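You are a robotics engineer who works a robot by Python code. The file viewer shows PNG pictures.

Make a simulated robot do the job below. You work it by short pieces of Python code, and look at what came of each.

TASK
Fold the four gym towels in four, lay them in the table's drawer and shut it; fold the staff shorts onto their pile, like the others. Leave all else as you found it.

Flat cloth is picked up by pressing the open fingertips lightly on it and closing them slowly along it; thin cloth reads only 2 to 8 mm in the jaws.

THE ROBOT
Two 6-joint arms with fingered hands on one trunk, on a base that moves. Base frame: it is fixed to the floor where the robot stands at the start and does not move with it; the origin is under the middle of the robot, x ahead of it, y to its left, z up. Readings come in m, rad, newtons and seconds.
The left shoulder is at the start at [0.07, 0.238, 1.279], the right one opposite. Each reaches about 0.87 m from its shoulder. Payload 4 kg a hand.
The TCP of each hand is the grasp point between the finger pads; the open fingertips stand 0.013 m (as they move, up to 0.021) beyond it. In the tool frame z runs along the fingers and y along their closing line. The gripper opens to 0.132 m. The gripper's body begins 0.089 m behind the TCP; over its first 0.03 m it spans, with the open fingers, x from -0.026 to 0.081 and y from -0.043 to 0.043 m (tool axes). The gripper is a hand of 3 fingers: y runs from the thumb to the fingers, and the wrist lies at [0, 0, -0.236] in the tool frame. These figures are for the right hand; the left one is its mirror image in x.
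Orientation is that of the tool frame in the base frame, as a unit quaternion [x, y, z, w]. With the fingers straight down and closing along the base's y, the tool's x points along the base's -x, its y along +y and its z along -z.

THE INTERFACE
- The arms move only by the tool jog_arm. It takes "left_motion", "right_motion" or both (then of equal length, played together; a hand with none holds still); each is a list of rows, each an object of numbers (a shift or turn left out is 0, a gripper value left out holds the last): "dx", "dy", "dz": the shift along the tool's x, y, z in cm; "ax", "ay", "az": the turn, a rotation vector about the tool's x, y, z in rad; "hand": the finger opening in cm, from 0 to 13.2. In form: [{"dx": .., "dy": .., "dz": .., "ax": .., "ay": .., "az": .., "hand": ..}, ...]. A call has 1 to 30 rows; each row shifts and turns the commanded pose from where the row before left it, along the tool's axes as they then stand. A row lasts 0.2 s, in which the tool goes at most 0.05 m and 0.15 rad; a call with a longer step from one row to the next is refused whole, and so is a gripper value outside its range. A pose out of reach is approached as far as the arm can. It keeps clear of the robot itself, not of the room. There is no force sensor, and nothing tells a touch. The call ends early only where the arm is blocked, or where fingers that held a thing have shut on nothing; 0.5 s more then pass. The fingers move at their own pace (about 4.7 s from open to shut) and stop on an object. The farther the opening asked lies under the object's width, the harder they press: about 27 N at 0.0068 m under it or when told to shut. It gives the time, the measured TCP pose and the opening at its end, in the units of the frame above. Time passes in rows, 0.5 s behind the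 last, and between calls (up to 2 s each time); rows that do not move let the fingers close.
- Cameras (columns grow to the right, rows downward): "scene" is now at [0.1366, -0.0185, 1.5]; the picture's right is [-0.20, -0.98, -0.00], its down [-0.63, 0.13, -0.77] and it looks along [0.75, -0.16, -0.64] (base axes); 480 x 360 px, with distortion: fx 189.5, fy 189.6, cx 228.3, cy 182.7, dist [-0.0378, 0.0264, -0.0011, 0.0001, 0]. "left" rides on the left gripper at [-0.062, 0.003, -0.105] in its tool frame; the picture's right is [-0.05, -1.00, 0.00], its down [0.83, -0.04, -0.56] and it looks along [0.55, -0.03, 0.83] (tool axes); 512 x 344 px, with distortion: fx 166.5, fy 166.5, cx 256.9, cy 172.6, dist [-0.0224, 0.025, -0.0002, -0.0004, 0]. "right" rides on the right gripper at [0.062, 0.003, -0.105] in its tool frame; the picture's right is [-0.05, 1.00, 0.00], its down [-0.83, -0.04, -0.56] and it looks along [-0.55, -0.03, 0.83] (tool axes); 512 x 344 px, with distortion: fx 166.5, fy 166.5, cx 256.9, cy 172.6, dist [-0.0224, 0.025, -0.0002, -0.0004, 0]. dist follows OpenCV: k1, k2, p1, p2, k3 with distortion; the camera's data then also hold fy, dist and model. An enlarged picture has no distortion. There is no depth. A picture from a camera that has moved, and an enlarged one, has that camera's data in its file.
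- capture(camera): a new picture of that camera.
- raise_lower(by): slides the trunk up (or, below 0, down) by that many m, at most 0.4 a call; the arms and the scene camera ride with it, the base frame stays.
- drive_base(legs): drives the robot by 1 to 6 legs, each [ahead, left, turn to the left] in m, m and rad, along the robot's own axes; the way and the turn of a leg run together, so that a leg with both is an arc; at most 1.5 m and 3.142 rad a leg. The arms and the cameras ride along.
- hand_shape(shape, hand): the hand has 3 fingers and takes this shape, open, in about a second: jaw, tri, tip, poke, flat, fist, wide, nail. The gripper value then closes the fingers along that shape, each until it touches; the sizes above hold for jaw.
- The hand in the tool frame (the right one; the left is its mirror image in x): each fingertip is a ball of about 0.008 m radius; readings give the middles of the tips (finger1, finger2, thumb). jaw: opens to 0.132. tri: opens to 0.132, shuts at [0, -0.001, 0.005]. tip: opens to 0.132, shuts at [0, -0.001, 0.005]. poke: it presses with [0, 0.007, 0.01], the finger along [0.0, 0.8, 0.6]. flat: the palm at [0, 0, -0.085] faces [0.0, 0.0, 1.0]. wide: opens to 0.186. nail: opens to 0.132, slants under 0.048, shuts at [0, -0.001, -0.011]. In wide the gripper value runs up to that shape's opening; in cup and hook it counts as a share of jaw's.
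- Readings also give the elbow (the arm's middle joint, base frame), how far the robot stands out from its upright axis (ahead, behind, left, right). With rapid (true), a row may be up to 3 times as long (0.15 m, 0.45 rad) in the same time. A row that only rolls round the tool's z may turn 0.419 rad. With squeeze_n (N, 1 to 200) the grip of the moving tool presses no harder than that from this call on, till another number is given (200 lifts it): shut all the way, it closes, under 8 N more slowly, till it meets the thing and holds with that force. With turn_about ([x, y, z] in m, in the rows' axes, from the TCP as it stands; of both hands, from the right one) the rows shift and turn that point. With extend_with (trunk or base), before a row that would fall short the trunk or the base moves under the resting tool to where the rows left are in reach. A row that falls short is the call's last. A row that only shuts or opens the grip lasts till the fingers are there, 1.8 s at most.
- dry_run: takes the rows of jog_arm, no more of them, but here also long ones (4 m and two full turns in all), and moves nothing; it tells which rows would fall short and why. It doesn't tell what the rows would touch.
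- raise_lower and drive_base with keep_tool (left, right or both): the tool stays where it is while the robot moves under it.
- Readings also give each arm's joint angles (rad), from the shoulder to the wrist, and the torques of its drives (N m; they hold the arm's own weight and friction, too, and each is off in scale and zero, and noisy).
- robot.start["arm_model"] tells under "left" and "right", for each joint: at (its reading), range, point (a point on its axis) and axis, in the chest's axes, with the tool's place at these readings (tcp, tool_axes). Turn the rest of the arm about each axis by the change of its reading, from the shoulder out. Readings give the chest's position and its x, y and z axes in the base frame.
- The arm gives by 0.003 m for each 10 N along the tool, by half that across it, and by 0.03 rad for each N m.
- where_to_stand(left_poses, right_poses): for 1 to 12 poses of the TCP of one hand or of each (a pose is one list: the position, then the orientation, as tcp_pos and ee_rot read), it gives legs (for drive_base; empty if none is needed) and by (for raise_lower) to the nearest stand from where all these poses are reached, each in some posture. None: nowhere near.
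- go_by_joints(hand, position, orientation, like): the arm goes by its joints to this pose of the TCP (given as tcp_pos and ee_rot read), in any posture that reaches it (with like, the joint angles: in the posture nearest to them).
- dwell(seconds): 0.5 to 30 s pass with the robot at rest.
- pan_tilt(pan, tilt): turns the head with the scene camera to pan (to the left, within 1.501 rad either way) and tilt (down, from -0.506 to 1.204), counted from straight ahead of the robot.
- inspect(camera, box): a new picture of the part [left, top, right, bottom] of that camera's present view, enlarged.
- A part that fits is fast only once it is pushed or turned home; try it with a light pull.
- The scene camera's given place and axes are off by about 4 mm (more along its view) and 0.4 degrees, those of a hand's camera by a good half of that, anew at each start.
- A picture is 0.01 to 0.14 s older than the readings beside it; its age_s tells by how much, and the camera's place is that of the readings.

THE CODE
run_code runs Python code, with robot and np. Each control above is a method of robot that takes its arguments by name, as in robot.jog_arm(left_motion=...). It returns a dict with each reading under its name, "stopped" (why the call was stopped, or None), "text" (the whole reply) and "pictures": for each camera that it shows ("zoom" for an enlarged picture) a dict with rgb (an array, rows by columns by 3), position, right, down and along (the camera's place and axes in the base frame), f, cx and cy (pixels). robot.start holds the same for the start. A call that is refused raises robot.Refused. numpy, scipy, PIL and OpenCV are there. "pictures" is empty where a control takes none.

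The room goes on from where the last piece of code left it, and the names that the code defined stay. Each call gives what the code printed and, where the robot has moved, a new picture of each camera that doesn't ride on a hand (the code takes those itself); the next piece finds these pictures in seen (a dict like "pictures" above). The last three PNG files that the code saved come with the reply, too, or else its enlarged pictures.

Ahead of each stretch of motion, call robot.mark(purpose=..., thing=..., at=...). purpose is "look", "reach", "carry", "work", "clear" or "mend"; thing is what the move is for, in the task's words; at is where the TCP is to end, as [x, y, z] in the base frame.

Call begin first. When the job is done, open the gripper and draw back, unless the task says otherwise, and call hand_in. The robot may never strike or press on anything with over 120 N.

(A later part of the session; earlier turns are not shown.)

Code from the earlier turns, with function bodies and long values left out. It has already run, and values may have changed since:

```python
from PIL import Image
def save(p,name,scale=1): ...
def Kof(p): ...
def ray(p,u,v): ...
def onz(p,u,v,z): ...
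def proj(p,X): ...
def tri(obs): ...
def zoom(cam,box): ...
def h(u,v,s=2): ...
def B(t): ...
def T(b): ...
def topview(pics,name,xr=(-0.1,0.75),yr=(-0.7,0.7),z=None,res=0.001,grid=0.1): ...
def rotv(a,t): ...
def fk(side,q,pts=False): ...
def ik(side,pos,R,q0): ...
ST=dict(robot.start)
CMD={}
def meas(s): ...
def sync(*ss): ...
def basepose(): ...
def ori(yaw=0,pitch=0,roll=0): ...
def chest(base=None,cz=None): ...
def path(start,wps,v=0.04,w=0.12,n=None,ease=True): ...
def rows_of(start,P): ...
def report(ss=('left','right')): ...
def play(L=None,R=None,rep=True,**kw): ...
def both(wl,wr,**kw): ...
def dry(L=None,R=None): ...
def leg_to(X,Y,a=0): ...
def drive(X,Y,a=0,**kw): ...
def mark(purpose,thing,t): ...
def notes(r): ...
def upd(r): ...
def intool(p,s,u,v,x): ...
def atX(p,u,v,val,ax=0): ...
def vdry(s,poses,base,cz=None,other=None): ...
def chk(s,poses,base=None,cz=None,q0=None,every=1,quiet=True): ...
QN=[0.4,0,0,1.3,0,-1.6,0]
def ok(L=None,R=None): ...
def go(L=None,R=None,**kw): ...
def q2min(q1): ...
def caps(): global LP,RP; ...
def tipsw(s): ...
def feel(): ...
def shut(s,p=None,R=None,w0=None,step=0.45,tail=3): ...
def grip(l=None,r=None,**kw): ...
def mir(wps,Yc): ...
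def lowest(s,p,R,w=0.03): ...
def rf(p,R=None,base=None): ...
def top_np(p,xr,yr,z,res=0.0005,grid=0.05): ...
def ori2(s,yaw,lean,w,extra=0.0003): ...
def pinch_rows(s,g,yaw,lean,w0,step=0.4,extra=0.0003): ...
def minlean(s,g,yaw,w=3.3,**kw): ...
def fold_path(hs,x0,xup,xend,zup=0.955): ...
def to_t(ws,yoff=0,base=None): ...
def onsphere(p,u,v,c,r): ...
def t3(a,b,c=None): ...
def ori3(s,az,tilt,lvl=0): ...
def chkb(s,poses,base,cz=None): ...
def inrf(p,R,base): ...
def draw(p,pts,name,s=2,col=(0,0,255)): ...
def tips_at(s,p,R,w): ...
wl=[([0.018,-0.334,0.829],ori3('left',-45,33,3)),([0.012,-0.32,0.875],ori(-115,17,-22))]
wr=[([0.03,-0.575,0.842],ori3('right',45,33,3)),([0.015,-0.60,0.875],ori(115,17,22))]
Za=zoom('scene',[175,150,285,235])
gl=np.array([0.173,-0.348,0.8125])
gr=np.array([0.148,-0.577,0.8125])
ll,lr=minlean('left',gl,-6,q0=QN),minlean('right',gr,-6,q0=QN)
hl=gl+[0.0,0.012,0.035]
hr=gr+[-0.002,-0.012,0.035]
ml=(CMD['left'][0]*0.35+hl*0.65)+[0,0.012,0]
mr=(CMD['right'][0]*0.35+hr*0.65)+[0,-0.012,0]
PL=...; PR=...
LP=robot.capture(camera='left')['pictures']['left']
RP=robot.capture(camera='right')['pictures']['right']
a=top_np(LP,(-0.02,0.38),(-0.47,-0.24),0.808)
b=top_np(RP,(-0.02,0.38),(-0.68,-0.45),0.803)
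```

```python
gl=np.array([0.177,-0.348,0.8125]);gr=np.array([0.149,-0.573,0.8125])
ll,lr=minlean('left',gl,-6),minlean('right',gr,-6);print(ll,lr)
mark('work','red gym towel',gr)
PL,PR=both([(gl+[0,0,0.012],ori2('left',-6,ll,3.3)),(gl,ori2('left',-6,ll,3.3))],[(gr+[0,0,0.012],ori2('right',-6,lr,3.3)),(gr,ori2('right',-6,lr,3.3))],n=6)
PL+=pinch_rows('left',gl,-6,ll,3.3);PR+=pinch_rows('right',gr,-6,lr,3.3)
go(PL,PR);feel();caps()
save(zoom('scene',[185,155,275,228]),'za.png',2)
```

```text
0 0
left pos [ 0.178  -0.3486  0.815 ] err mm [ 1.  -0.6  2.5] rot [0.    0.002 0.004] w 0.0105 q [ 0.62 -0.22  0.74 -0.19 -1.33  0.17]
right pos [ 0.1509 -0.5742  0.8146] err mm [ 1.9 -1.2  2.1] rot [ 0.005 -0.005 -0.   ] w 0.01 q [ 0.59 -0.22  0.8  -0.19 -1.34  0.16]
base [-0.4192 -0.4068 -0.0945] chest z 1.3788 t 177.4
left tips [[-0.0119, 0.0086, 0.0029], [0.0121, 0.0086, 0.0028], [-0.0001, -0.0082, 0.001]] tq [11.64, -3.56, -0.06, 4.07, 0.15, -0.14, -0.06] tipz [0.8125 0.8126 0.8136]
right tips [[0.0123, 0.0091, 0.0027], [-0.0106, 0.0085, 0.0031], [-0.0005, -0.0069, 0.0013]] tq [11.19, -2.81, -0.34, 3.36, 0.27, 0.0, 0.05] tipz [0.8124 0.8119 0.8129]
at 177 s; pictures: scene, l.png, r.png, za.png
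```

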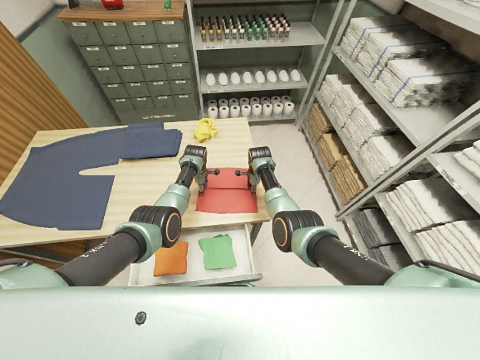

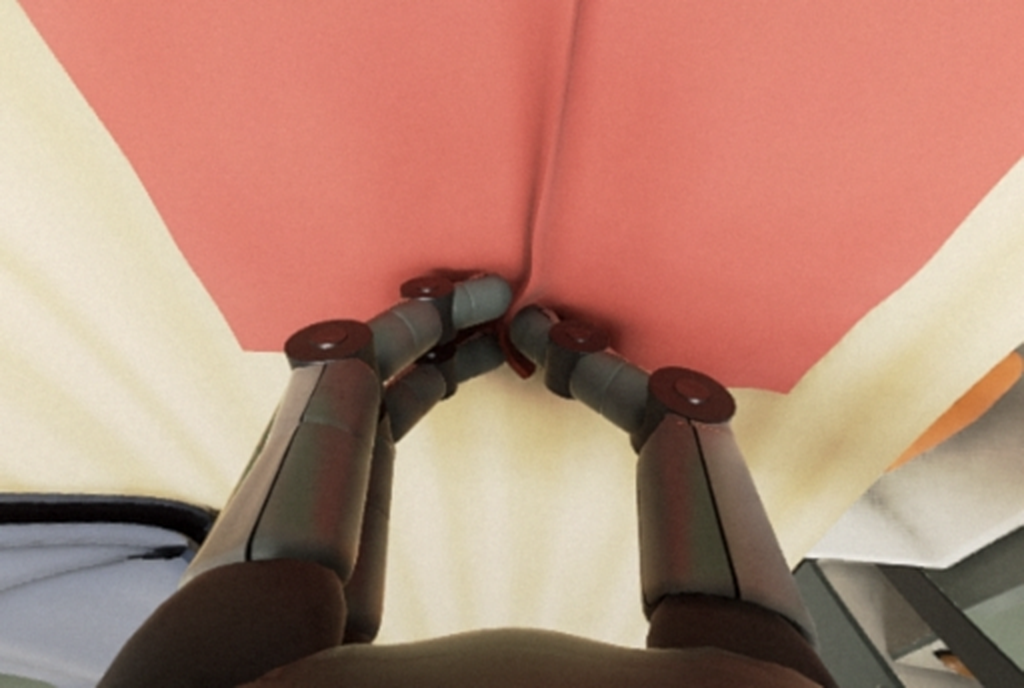

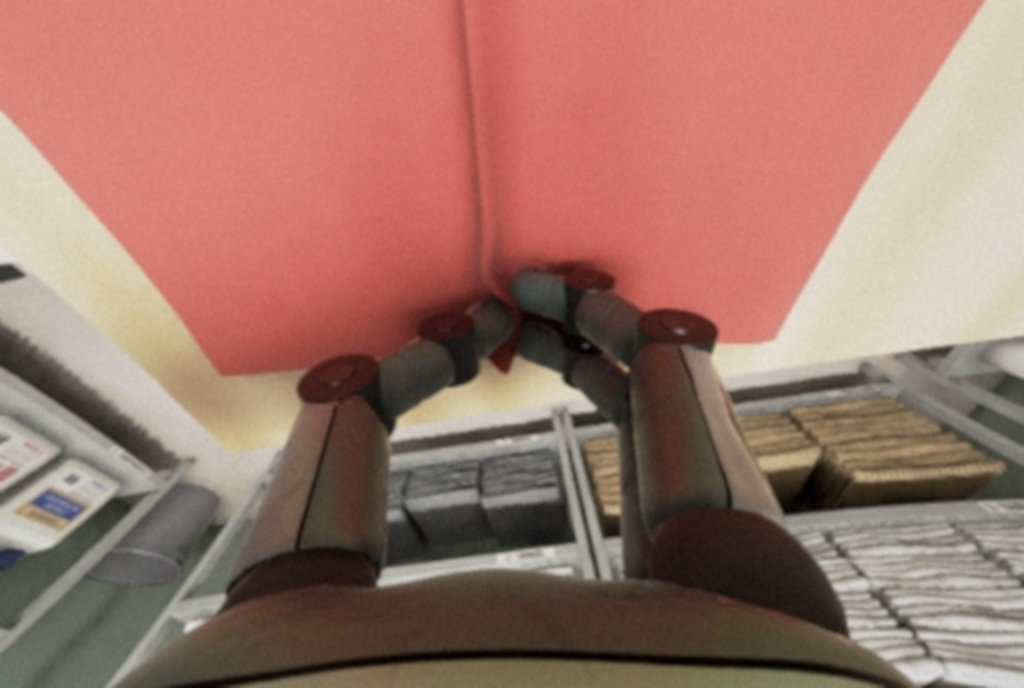

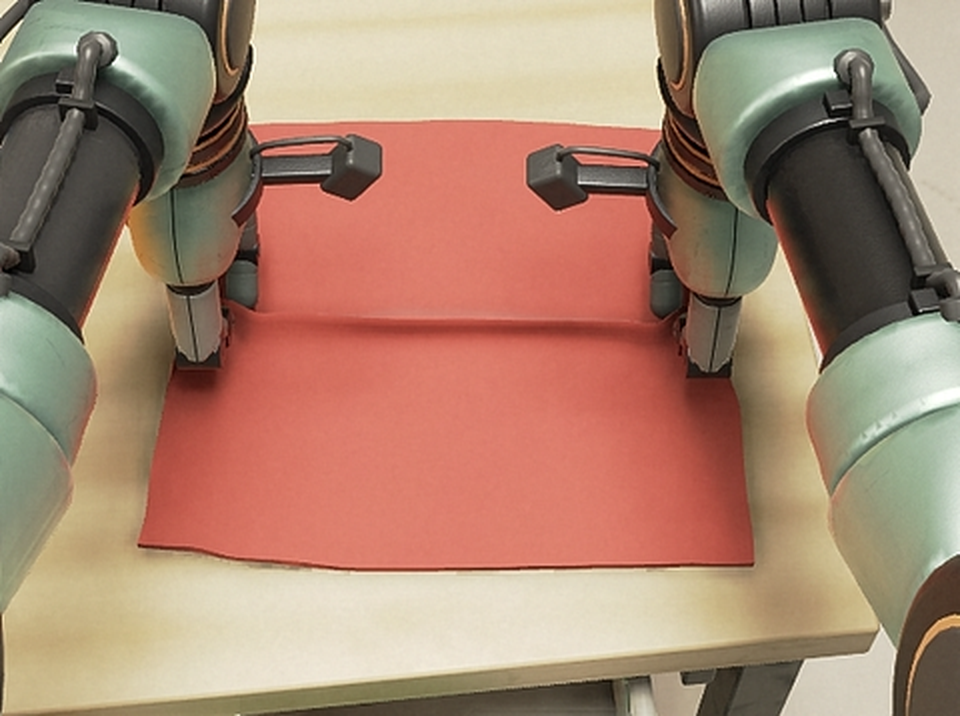

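```python
def first_fold(name,xend=0.515):
    global Za
    pl,pr=meas('left')[0],meas('right')[0]
    hs=np.linalg.norm((pl-pr)[:2])/2+0.001
    c=inrf((pl+pr)/2,np.eye(3),basepose())[0];print(hs,c)
    w1,w2=fold_path(hs,c[0],xend+0.165,xend,zup=0.95)
    for w in w1[1:]+w2: pass
    yo=float(np.clip(c[1],-0.005,0.005))
    PL,PR=both(to_t(mir(w1,0),yo),to_t(w1,yo),v=0.022,w=0.08)
    PL+=path(PL[-1],to_t(mir(w2,0),yo),n=14);PR+=path(PR[-1],to_t(w2,yo),n=14)
    print(len(PL),chk('left',PL),chk('right',PR))
    mark('work',name,PR[-1][0])
    go(PL,PR)
    save(zoom('scene',[180,155,280,230]),'z1.png',2)
    if min(ST['left_gripper_width'],ST['right_gripper_width'])>0.004:
        mark('clear',name,rf([xend-0.06,-0.16,0.885]))
        grip(2.6,2.6)
        w3=[([xend-0.035,-hs-0.01,0.836],ori(0,44,20)),([xend-0.06,-hs-0.045,0.885],ori(0,35,17))]
        PL,PR=both(to_t(mir(w3,0),yo),to_t(w3,yo),v=0.02)
        go(PL,PR)
        Za=zoom('scene',[180,155,280,230]);save(Za,'za.png',2)
def fold_path(hs,x0,xup,xend,zup=0.955):
    e=(0.119-hs)*250
    w1=[([x0+0.006,-hs,0.845],ori(0,6,7+e)),([(x0+xup)/2,-hs,zup-0.03],ori(0,15,13+e)),([xup,-hs,zup],ori(0,24,15+e))]
    d=xup-xend
    w2=[([xup-0.19*d,-hs,zup-0.025],ori(0,28,16+e)),([xup-0.55*d,-hs,0.873],ori(0,38,18+e)),([xup-0.87*d,-hs,0.836],ori(0,44,19+e)),([xend,-hs,0.829],ori(0,46,20+e))]
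    return w1,w2
first_fold('red gym towel',0.52)
_=topview([Za],'t1.png',xr=(0.0,0.35),yr=(-0.68,-0.22),z=0.807,res=0.0005,grid=0.05)
```

```text
0.11458091829176237 [0.5862 0.0007 0.8148]
25 err 0.000 lim 0.19 body 0.02 step 0.12 err 0.000 lim 0.19 body 0.02 step 0.10
left pos [ 0.1092 -0.3418  0.8292] err mm [-0.2 -0.7  0.2] rot [ 0.005 -0.002  0.002] w 0.0085 q [-0.15 -0.12  1.57  0.46 -0.7  -0.46]
right pos [ 0.0885 -0.5697  0.8277] err mm [ 0.7 -0.4 -1.3] rot [ 0.004 -0.001 -0.001] w 0.007 q [-0.14 -0.1   1.56  0.5  -0.7  -0.48]
base [-0.4192 -0.4068 -0.0945] chest z 1.3787 t 183.4
left pos [ 0.0539 -0.2913  0.8854] err mm [-0.  -0.7  0.4] rot [ 0.003 -0.001  0.   ] w 0.0262 q [-0.28 -0.06  1.97  0.29 -1.11 -0.17]
right pos [ 0.024  -0.6096  0.8843] err mm [ 0.2 -1.2 -0.7] rot [ 0.004 -0.    -0.001] w 0.0262 q [-0.27 -0.02  1.96  0.32 -1.11 -0.17]
base [-0.4192 -0.4068 -0.0945] chest z 1.3787 t 186.6
at 187 s; pictures: scene, z1.png, za.png, t1.png
```

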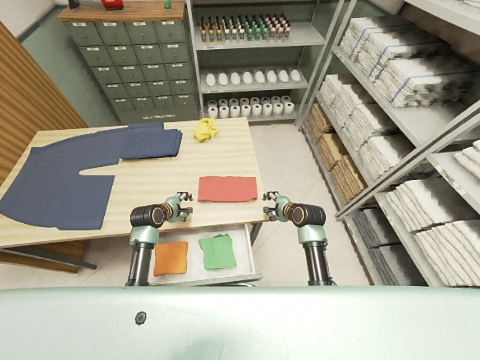

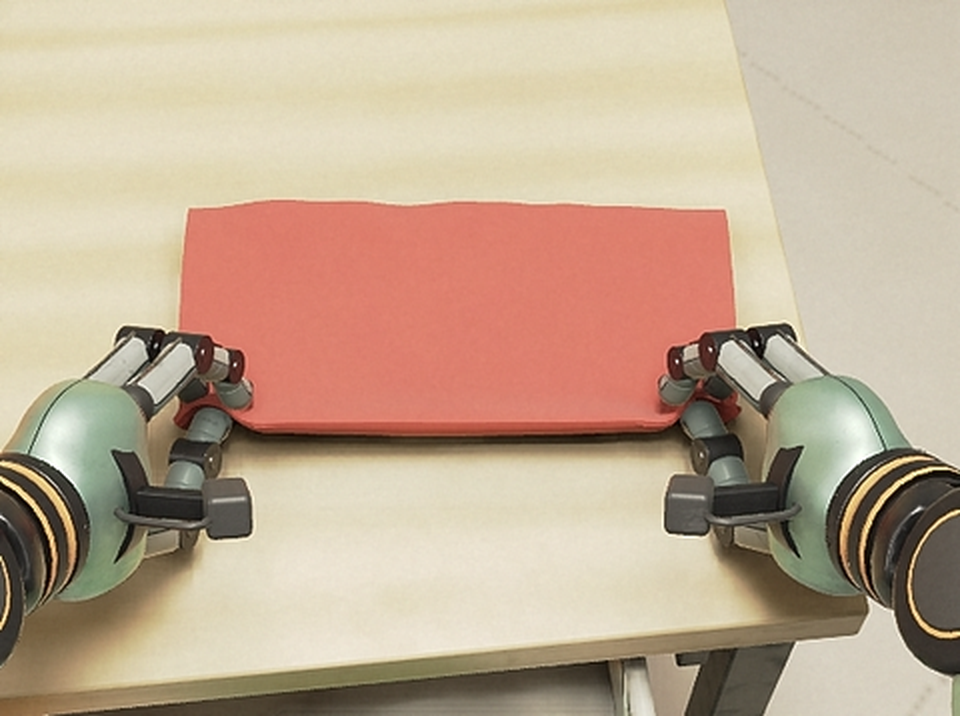

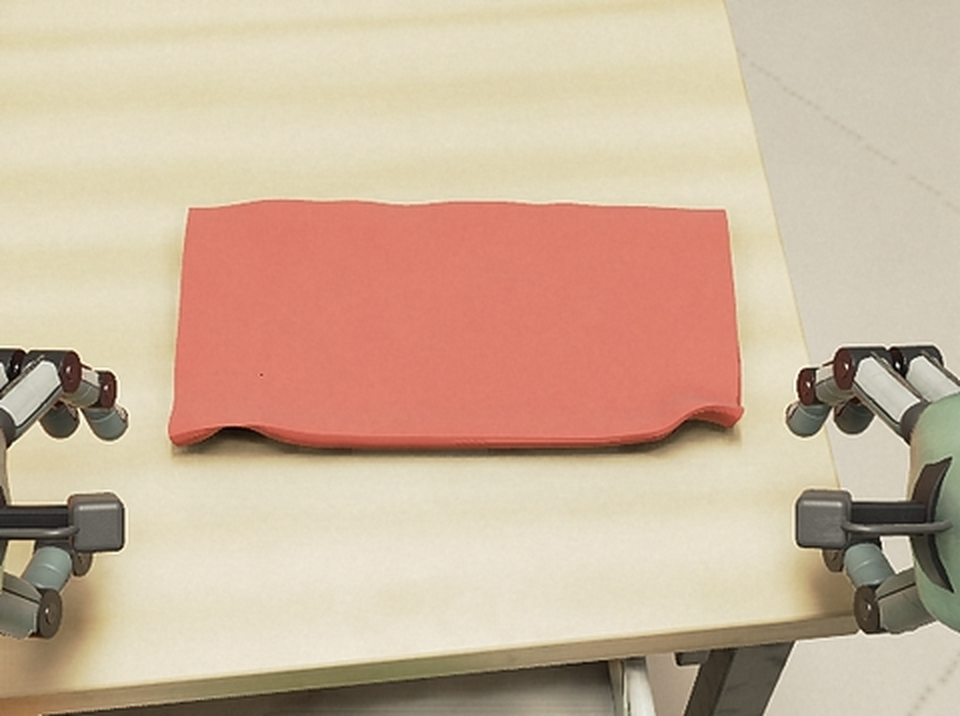

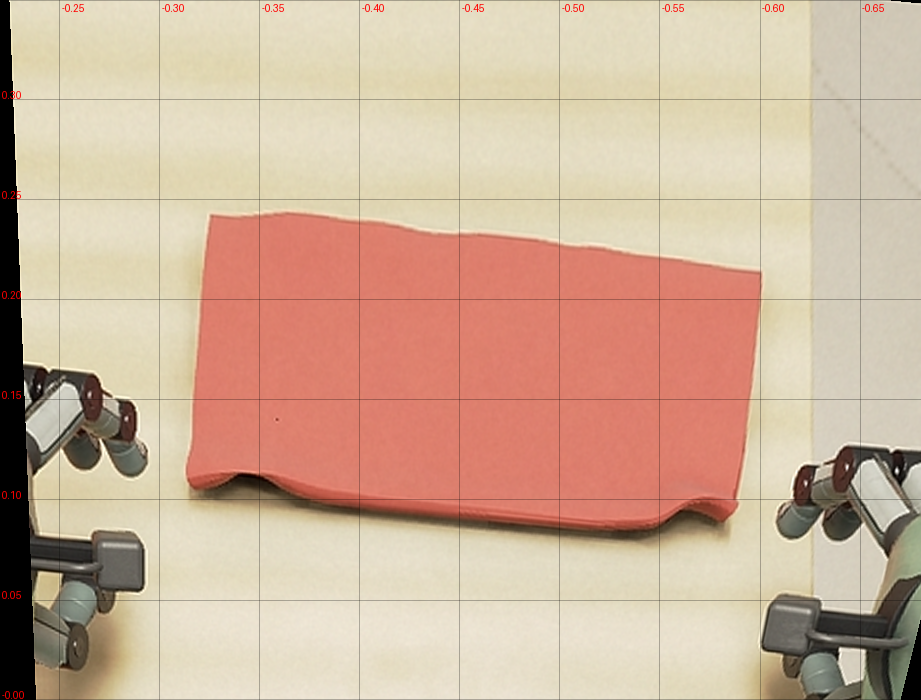

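```python
mark('reach','red gym towel',[0.16,-0.472,0.838])
drive(-0.415,-0.63,-0.0945)
Rg=ori2('left',-95.5,0,3.8)
PL=path(CMD['left'],[([0.125,-0.475,0.875],ori(-65,12,-8),3.8),([0.16,-0.473,0.84],Rg,3.8)],v=0.03,w=0.12)
print(len(PL),chk('left',PL))
go(L=PL);LP=robot.capture(camera='left')['pictures']['left'];save(LP,'l.png',2)
_=topview([LP],'t1.png',xr=(0.0,0.35),yr=(-0.68,-0.22),z=0.811,res=0.0005,grid=0.05)
```

```text
base [-0.4173 -0.6228 -0.0985]
16 err 0.000 lim 0.35 body 0.11 step 0.11
left pos [ 0.1596 -0.4723  0.84  ] err mm [-0.4  0.7  0. ] rot [-0.005  0.001 -0.002] w 0.0362 q [ 0.46 -0.04  1.11 -0.01 -1.57 -1.55]
base [-0.4173 -0.6228 -0.0985] chest z 1.3787 t 192.5
at 192 s; pictures: scene, l.png, t1.png
```

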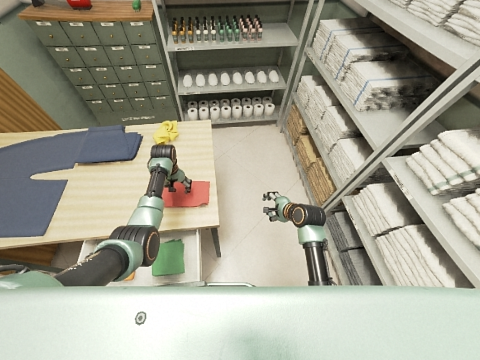

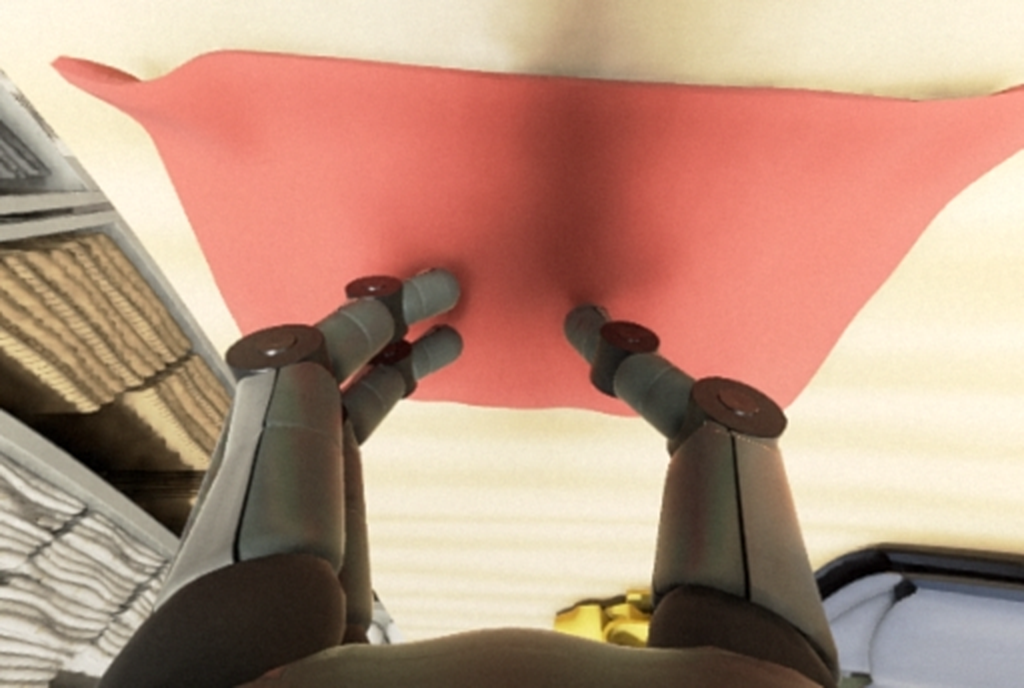

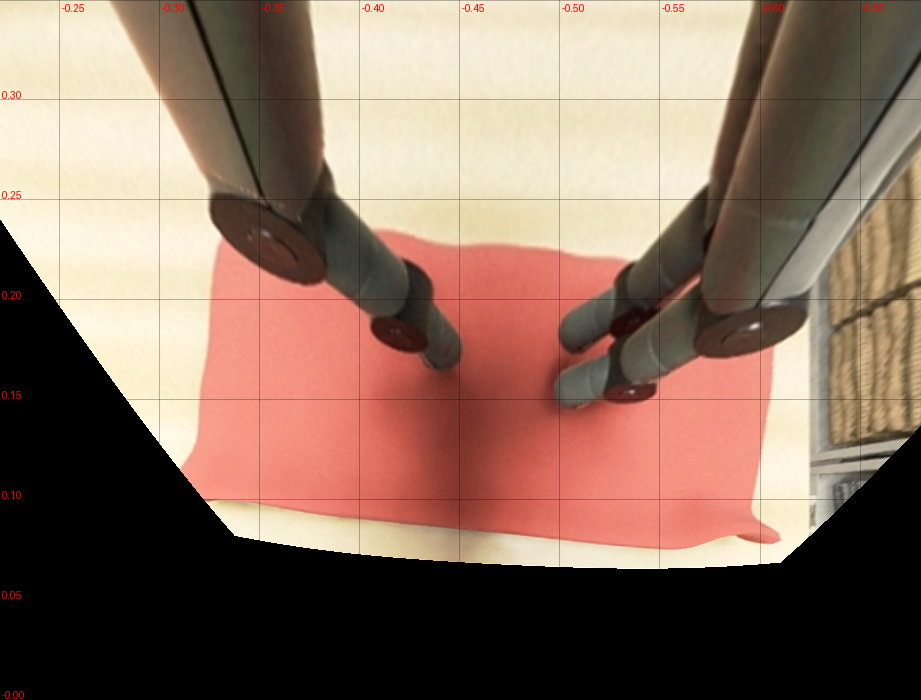

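```python
g=np.array([0.157,-0.472,0.8145])
mark('work','red gym towel',g)
PL=path(CMD['left'],[(g+[0,0,0.009],Rg),(g,Rg)],n=5)
PL+=pinch_rows('left',g,-95.5,0,3.8)
go(L=PL);feel();LP=robot.capture(camera='left')['pictures']['left'];save(LP,'l.png',2)
if ST['left_gripper_width']>0.0105:
    mark('carry','red gym towel',[-0.108,-0.615,0.90])
    PL=path(CMD['left'],[([0.157,-0.472,0.87],ori(-95,2,-3)),([0.14,-0.48,0.975],ori(-94,8,-10)),([0.0,-0.56,0.985],ori(-92,10,-30)),([-0.108,-0.615,0.91],ori(-90,0,-47))],v=0.022)
    print(len(PL),chk('left',PL))
    go(L=PL);LP=robot.capture(camera='left')['pictures']['left'];save(LP,'l2.png',2)
    save(zoom('scene',[170,215,260,290]),'za.png',2)
```

```text
left pos [ 0.1582 -0.4719  0.8169] err mm [1.2 0.1 2.4] rot [-0.005  0.001 -0.   ] w 0.0158 q [ 0.47 -0.03  1.03  0.03 -1.49 -1.56]
base [-0.4173 -0.6228 -0.0985] chest z 1.3787 t 196.1
left tips [[-0.0134, 0.0134, 0.0036], [0.0122, 0.011, 0.0029], [0.0005, -0.0082, 0.0001]] tq [9.69, 0.66, 0.21, 4.36, -0.28, -0.12, -0.03] tipz [0.814  0.8146 0.8164]
right tips [[0.0115, 0.0203, 0.0055], [-0.0113, 0.0209, 0.0059], [0.0001, -0.0216, 0.0037]] tq [3.77, -0.65, -0.23, 6.1, 0.34, 0.6, 0.03] tipz [0.8947 0.8891 0.8692]
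26 err 0.000 lim 0.12 body 0.03 step 0.10
left pos [-0.1083 -0.6137  0.91  ] err mm [-0.3  1.3  0. ] rot [-0.003  0.002  0.002] w 0.0103 q [-0.41 -0.11  2.07  0.72 -1.59 -1.48]
base [-0.4173 -0.6228 -0.0985] chest z 1.3787 t 201.7
at 202 s; pictures: scene, l.png, l2.png, za.png
```

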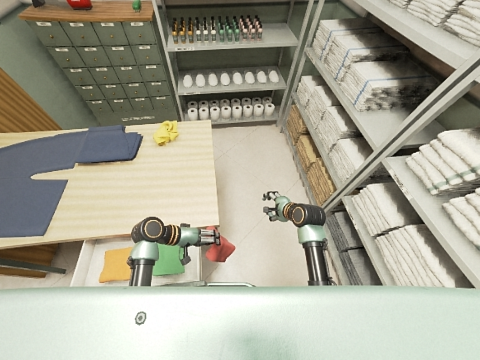

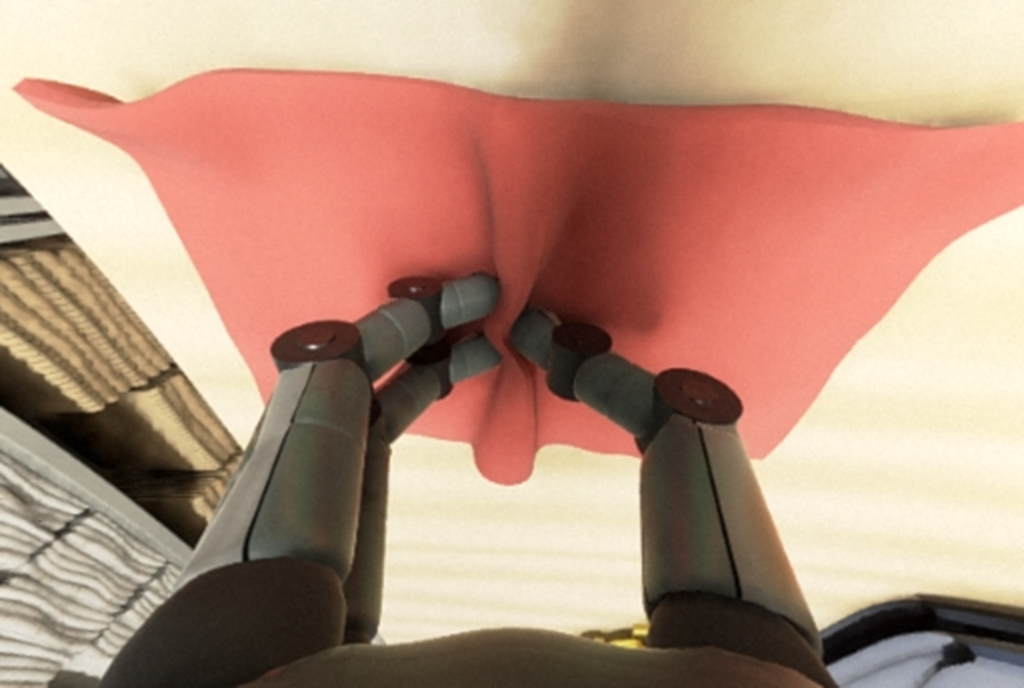

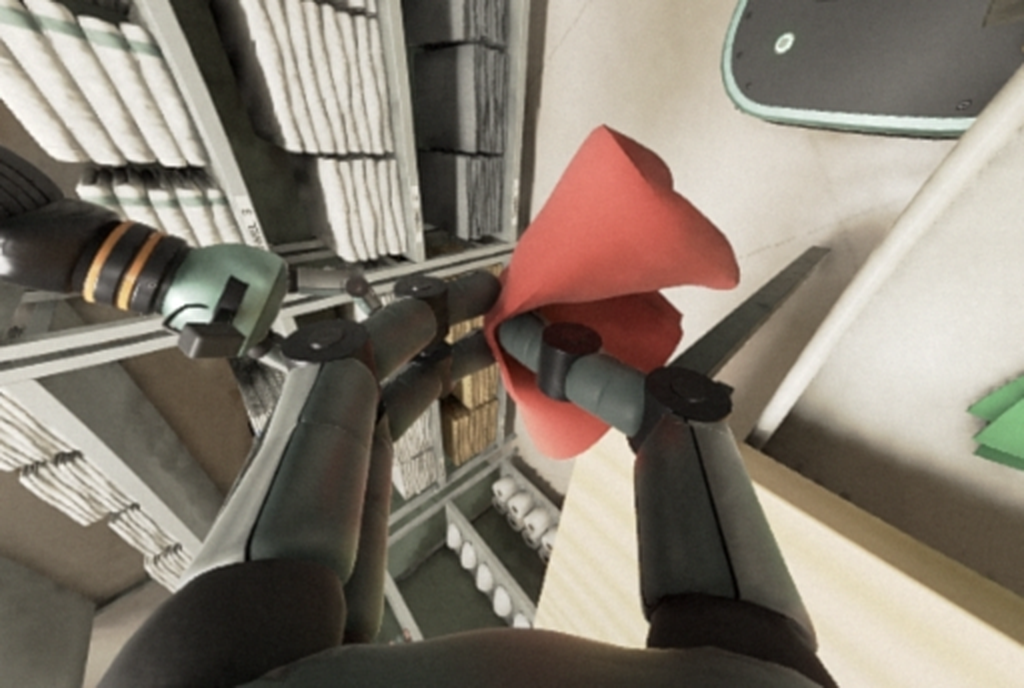

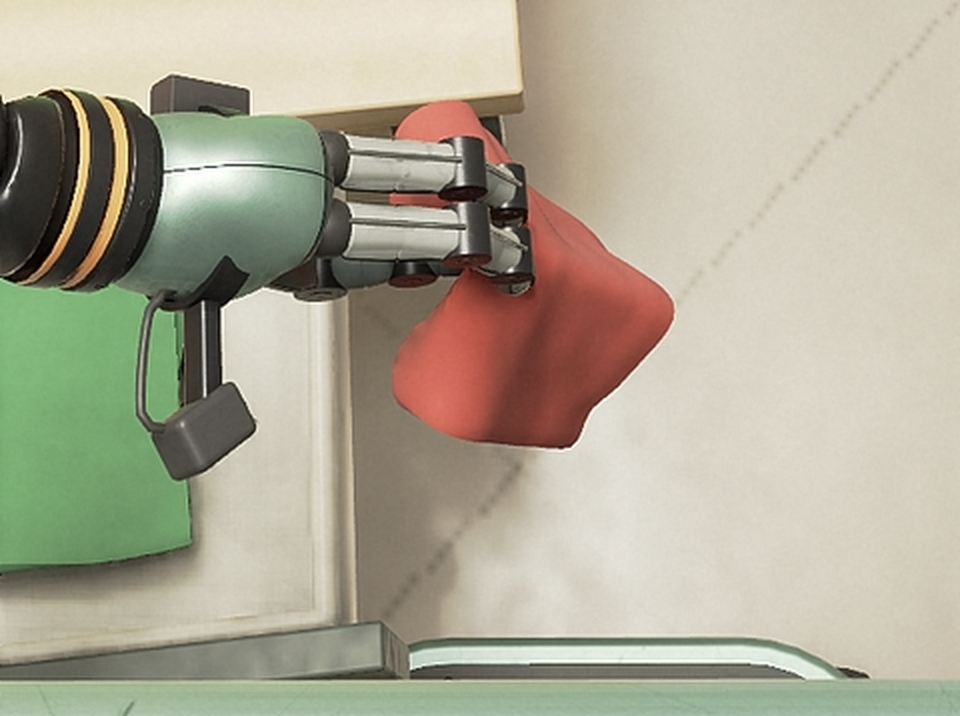

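```python
for uv in((738,272),(733,388)):
    print([onsphere(LP,*h(*uv),meas('left')[0],r_) for r_ in(0.12,0.15)])
W=[([-0.105,-0.617,0.855],ori(-90,0,-46)),([-0.105,-0.578,0.818],ori(-90,0,-42)),([-0.104,-0.51,0.80],ori(-90,0,-38)),([-0.103,-0.45,0.782],ori(-90,0,-38)),([-0.102,-0.39,0.755],ori(-90,0,-41)),([-0.10,-0.352,0.73],ori(-90,0,-45)),([-0.10,-0.336,0.722],ori(-90,0,-47))]
PL=path(CMD['left'],W,v=0.018)
print(len(PL),chk('left',PL),lowest('left',*W[-1],0.026))
mark('carry','red gym towel',W[-1][0])
go(L=PL);LP=robot.capture(camera='left')['pictures']['left'];save(LP,'l.png',2)
save(zoom('scene',[140,230,200,282]),'za.png',2)
```

```text
[array([-0.1169, -0.5758,  0.7964]), array([-0.1074, -0.5824,  0.7633])]
[array([-0.0679, -0.5528,  0.8148]), array([-0.0498, -0.5553,  0.7848])]
25 err 0.000 lim 0.28 body 0.04 step 0.11 (np.float64(0.694), 5)
left pos [-0.1004 -0.3358  0.7211] err mm [-0.4  0.2 -0.9] rot [-0.006  0.002  0.002] w 0.01 q [-0.16  0.51  0.96  1.49 -1.29 -2.24]
base [-0.4173 -0.6228 -0.0985] chest z 1.3787 t 208.4
at 209 s; pictures: scene, l.png, za.png
```

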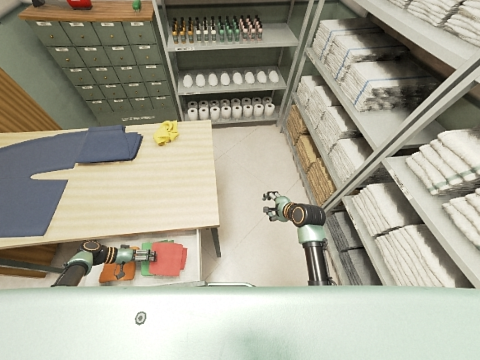

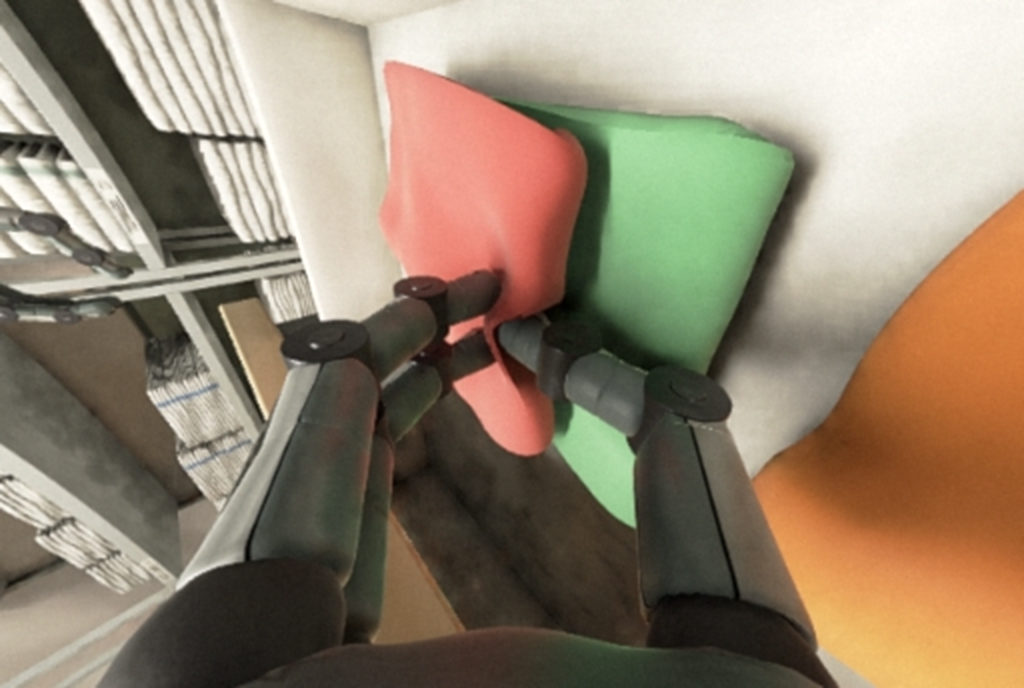

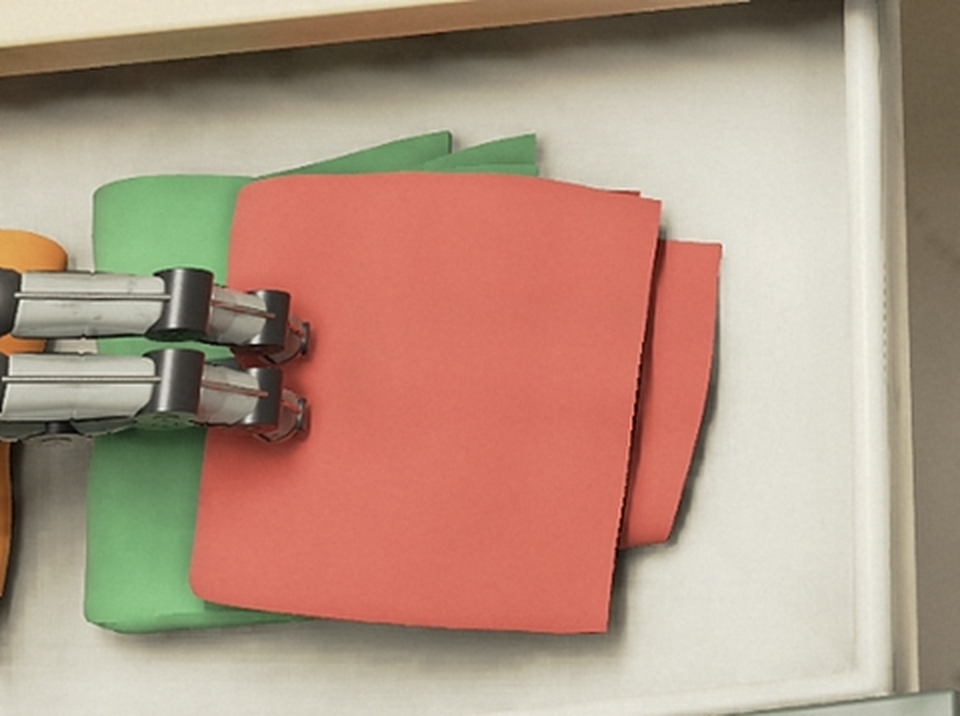

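```python
Za=zoom('scene',[140,230,200,282])
_=topview([Za],'t1.png',xr=(-0.22,0.02),yr=(-0.56,-0.24),z=0.693,res=0.00033,grid=0.05)
save(zoom('scene',[168,240,196,278]),'z1.png',2)
save(zoom('left',[180,20,310,170]),'z2.png',2)
```

```text
at 209 s; pictures: t1.png, z1.png, z2.png
```

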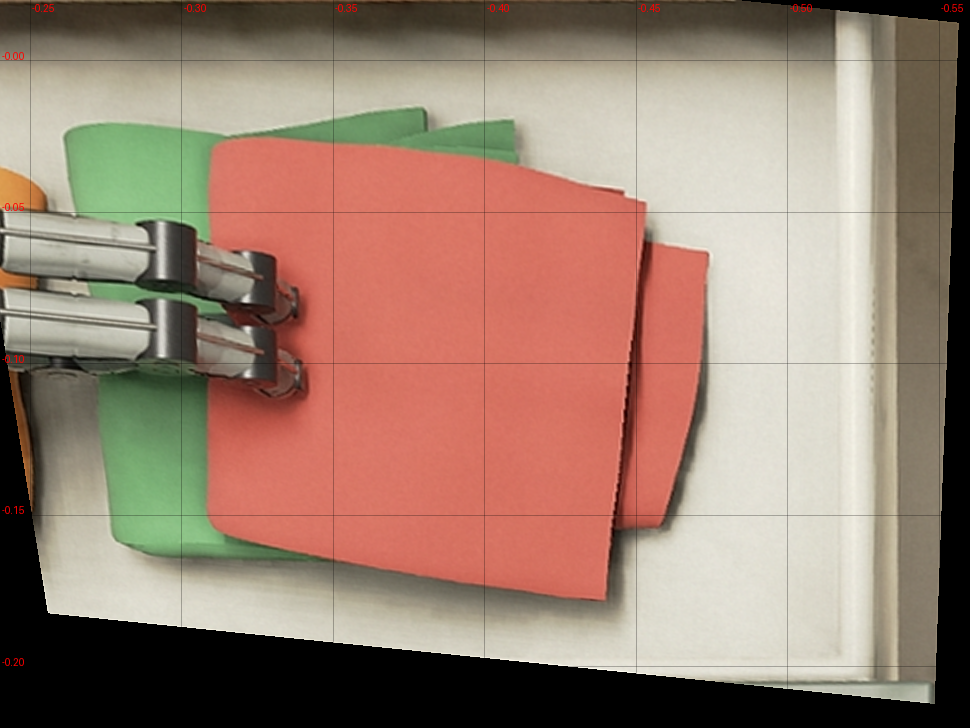

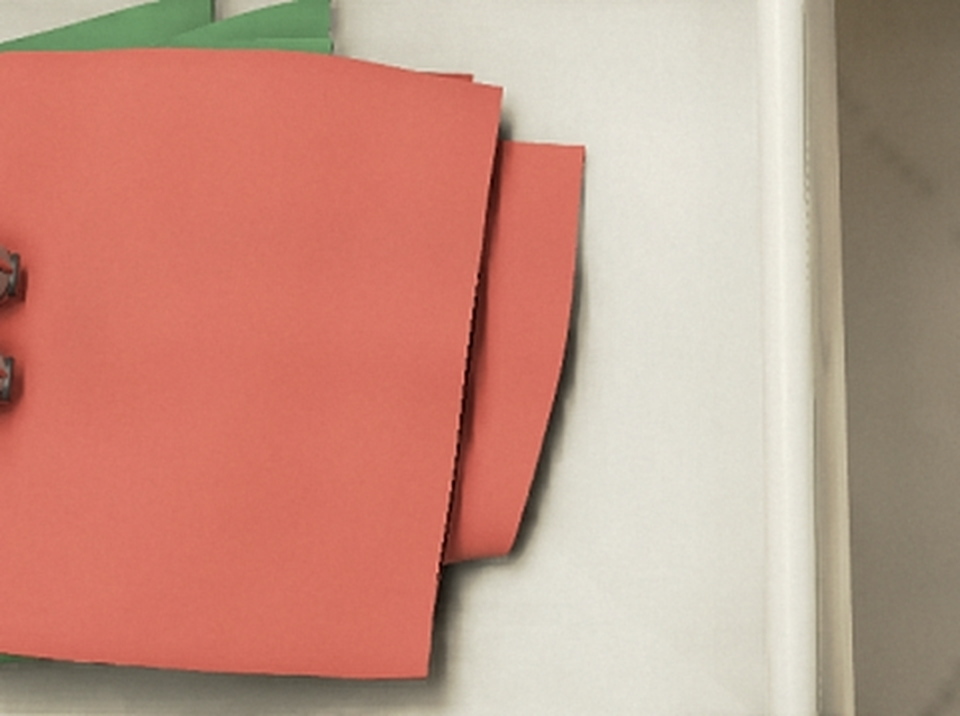

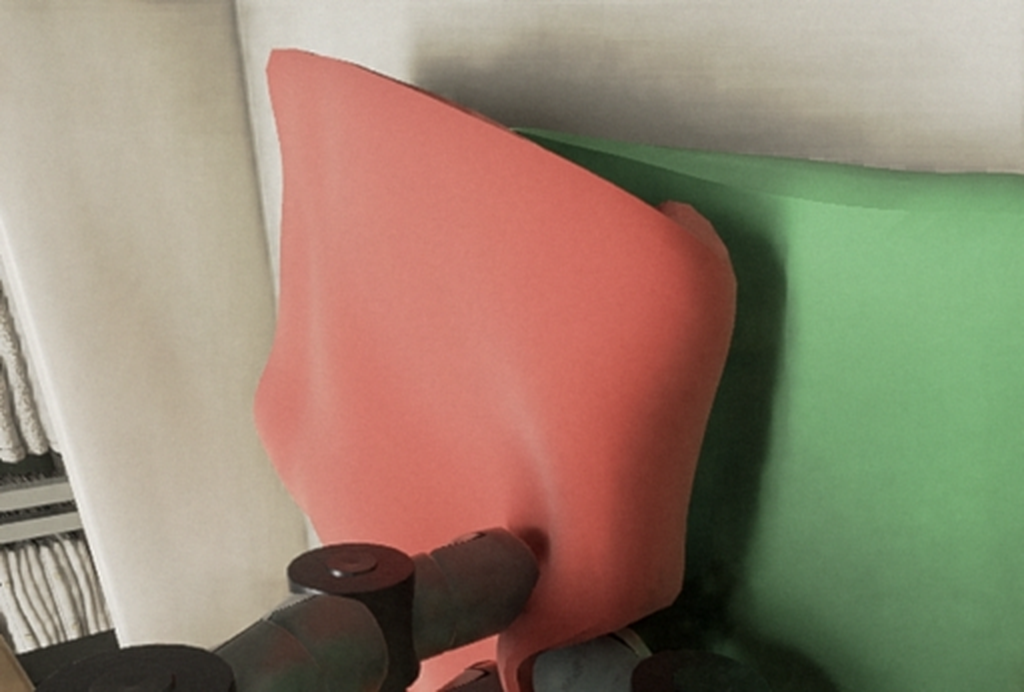

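```python
mark('mend','red gym towel',[-0.10,-0.13,0.91])
W=[([-0.10,-0.375,0.785],ori(-90,0,-34)),([-0.10,-0.40,0.875],ori(-90,0,-16)),([-0.10,-0.33,0.91],ori(-90,2,0)),([-0.10,-0.13,0.91],ori(-90,2,28))]
PL=path(CMD['left'],W,v=0.03,w=0.11)
print(len(PL),chk('left',PL))
W2=[([-0.10,0.02,0.90],ori(-90,0,28)),([-0.10,0.02,0.84],ori(-90,0,30)),([-0.10,-0.06,0.80],ori(-90,0,34)),([-0.10,-0.17,0.76],ori(-90,0,38)),([-0.10,-0.235,0.725],ori(-90,0,42))]
print(chk('left',PL+path(PL[-1],W2)),ok(PL+path(PL[-1],W2)))
go(L=PL);LP=robot.capture(camera='left')['pictures']['left'];save(LP,'l.png',2)
S=robot.capture(camera='scene')['pictures']['scene'];uv=proj(S,[B([-0.10,-0.13,0.85])])[0];print(uv)
save(zoom('scene',[max(0,uv[0]-45),uv[1]-38,max(0,uv[0]-45)+90,uv[1]+34]),'za.png',2)
save(zoom('scene',[125,228,195,284]),'z1.png',2)
```

```text
18 err 0.000 lim 0.25 body 0.64 step 0.23
DRY: left hand would fall short: row 18, 19, 20, 21 (row 18: the arm can't take that pose from this posture; short by 0.017 m and 0.0 rad; another posture of the arm reaches the last pose; with extend_with the robot looks for a place from which the rows are in reach)
err 0.018 lim 0.17 body 0.22 step 0.49 False
left pos [-0.0997 -0.1289  0.9085] err mm [ 0.3  1.1 -1.5] rot [-0.003 -0.001  0.   ] w 0.0085 q [-0.71  1.19  2.09  0.48 -1.42 -0.8 ]
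base [-0.4173 -0.6228 -0.0985] chest z 1.3787 t 212.9
[ 86.0887 256.4823]
at 214 s; pictures: scene, l.png, za.png, z1.png
```

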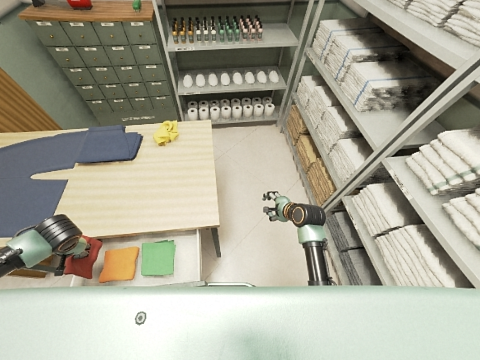

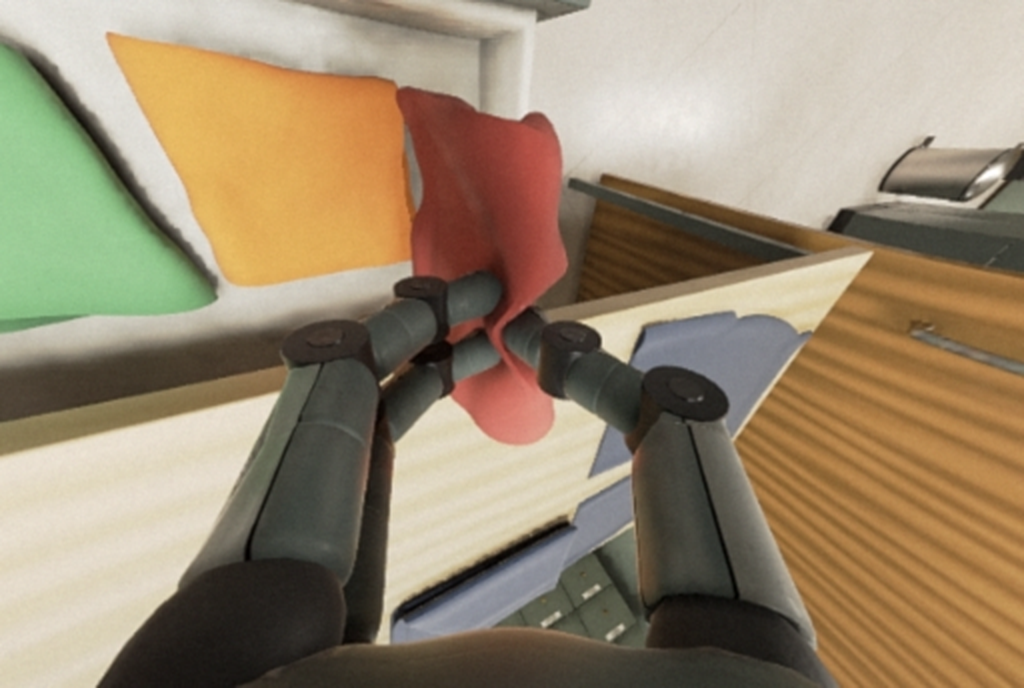

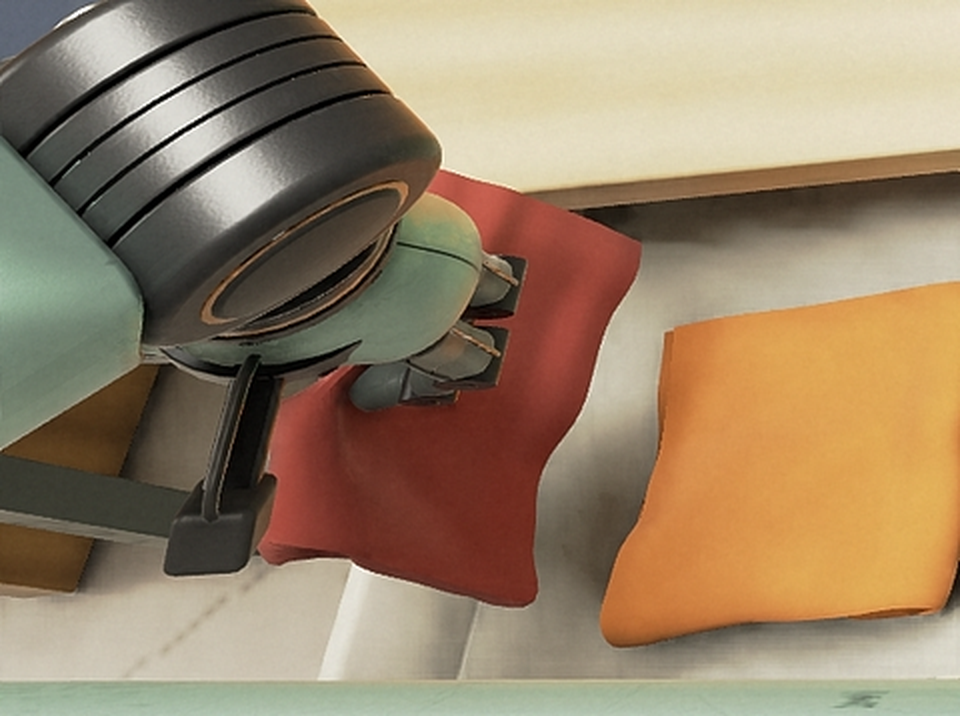

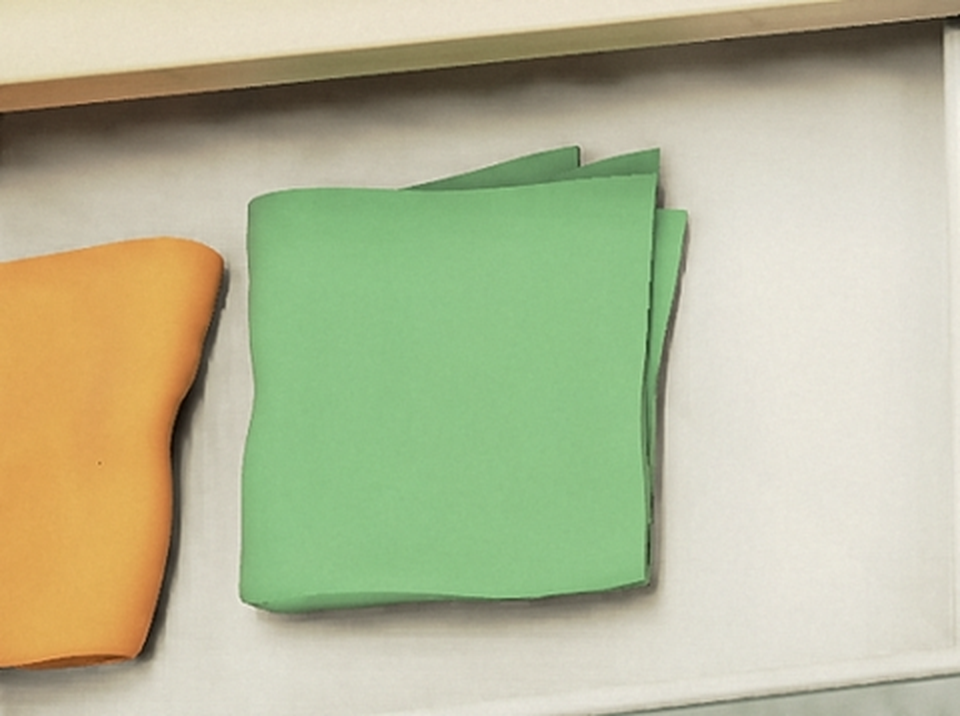

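```python
mark('mend','red gym towel',[-0.095,-0.43,0.865])
PL=path(CMD['left'],[([-0.098,-0.30,0.90],ori(-90,2,16)),([-0.095,-0.43,0.865],ori(-90,1,1))],v=0.025,w=0.11)
print(len(PL),chk('left',PL))
go(L=PL);LP=robot.capture(camera='left')['pictures']['left'];save(LP,'l.png',2)
S=robot.capture(camera='scene')['pictures']['scene'];uv=proj(S,[B([-0.10,-0.43,0.82])])[0];print(uv)
save(zoom('scene',[uv[0]-40,uv[1]-32,uv[0]+40,uv[1]+32]),'za.png',2)
```

```text
15 err 0.000 lim 0.18 body 0.06 step 0.12
left pos [-0.0953 -0.4298  0.8642] err mm [-0.3  0.2 -0.8] rot [-0.003  0.003  0.001] w 0.0077 q [-0.38 -0.08  2.14 -0.09 -1.74 -1.52]
base [-0.4173 -0.6228 -0.0985] chest z 1.3787 t 218.4
[169.9977 250.3988]
at 219 s; pictures: scene, l.png, za.png
```

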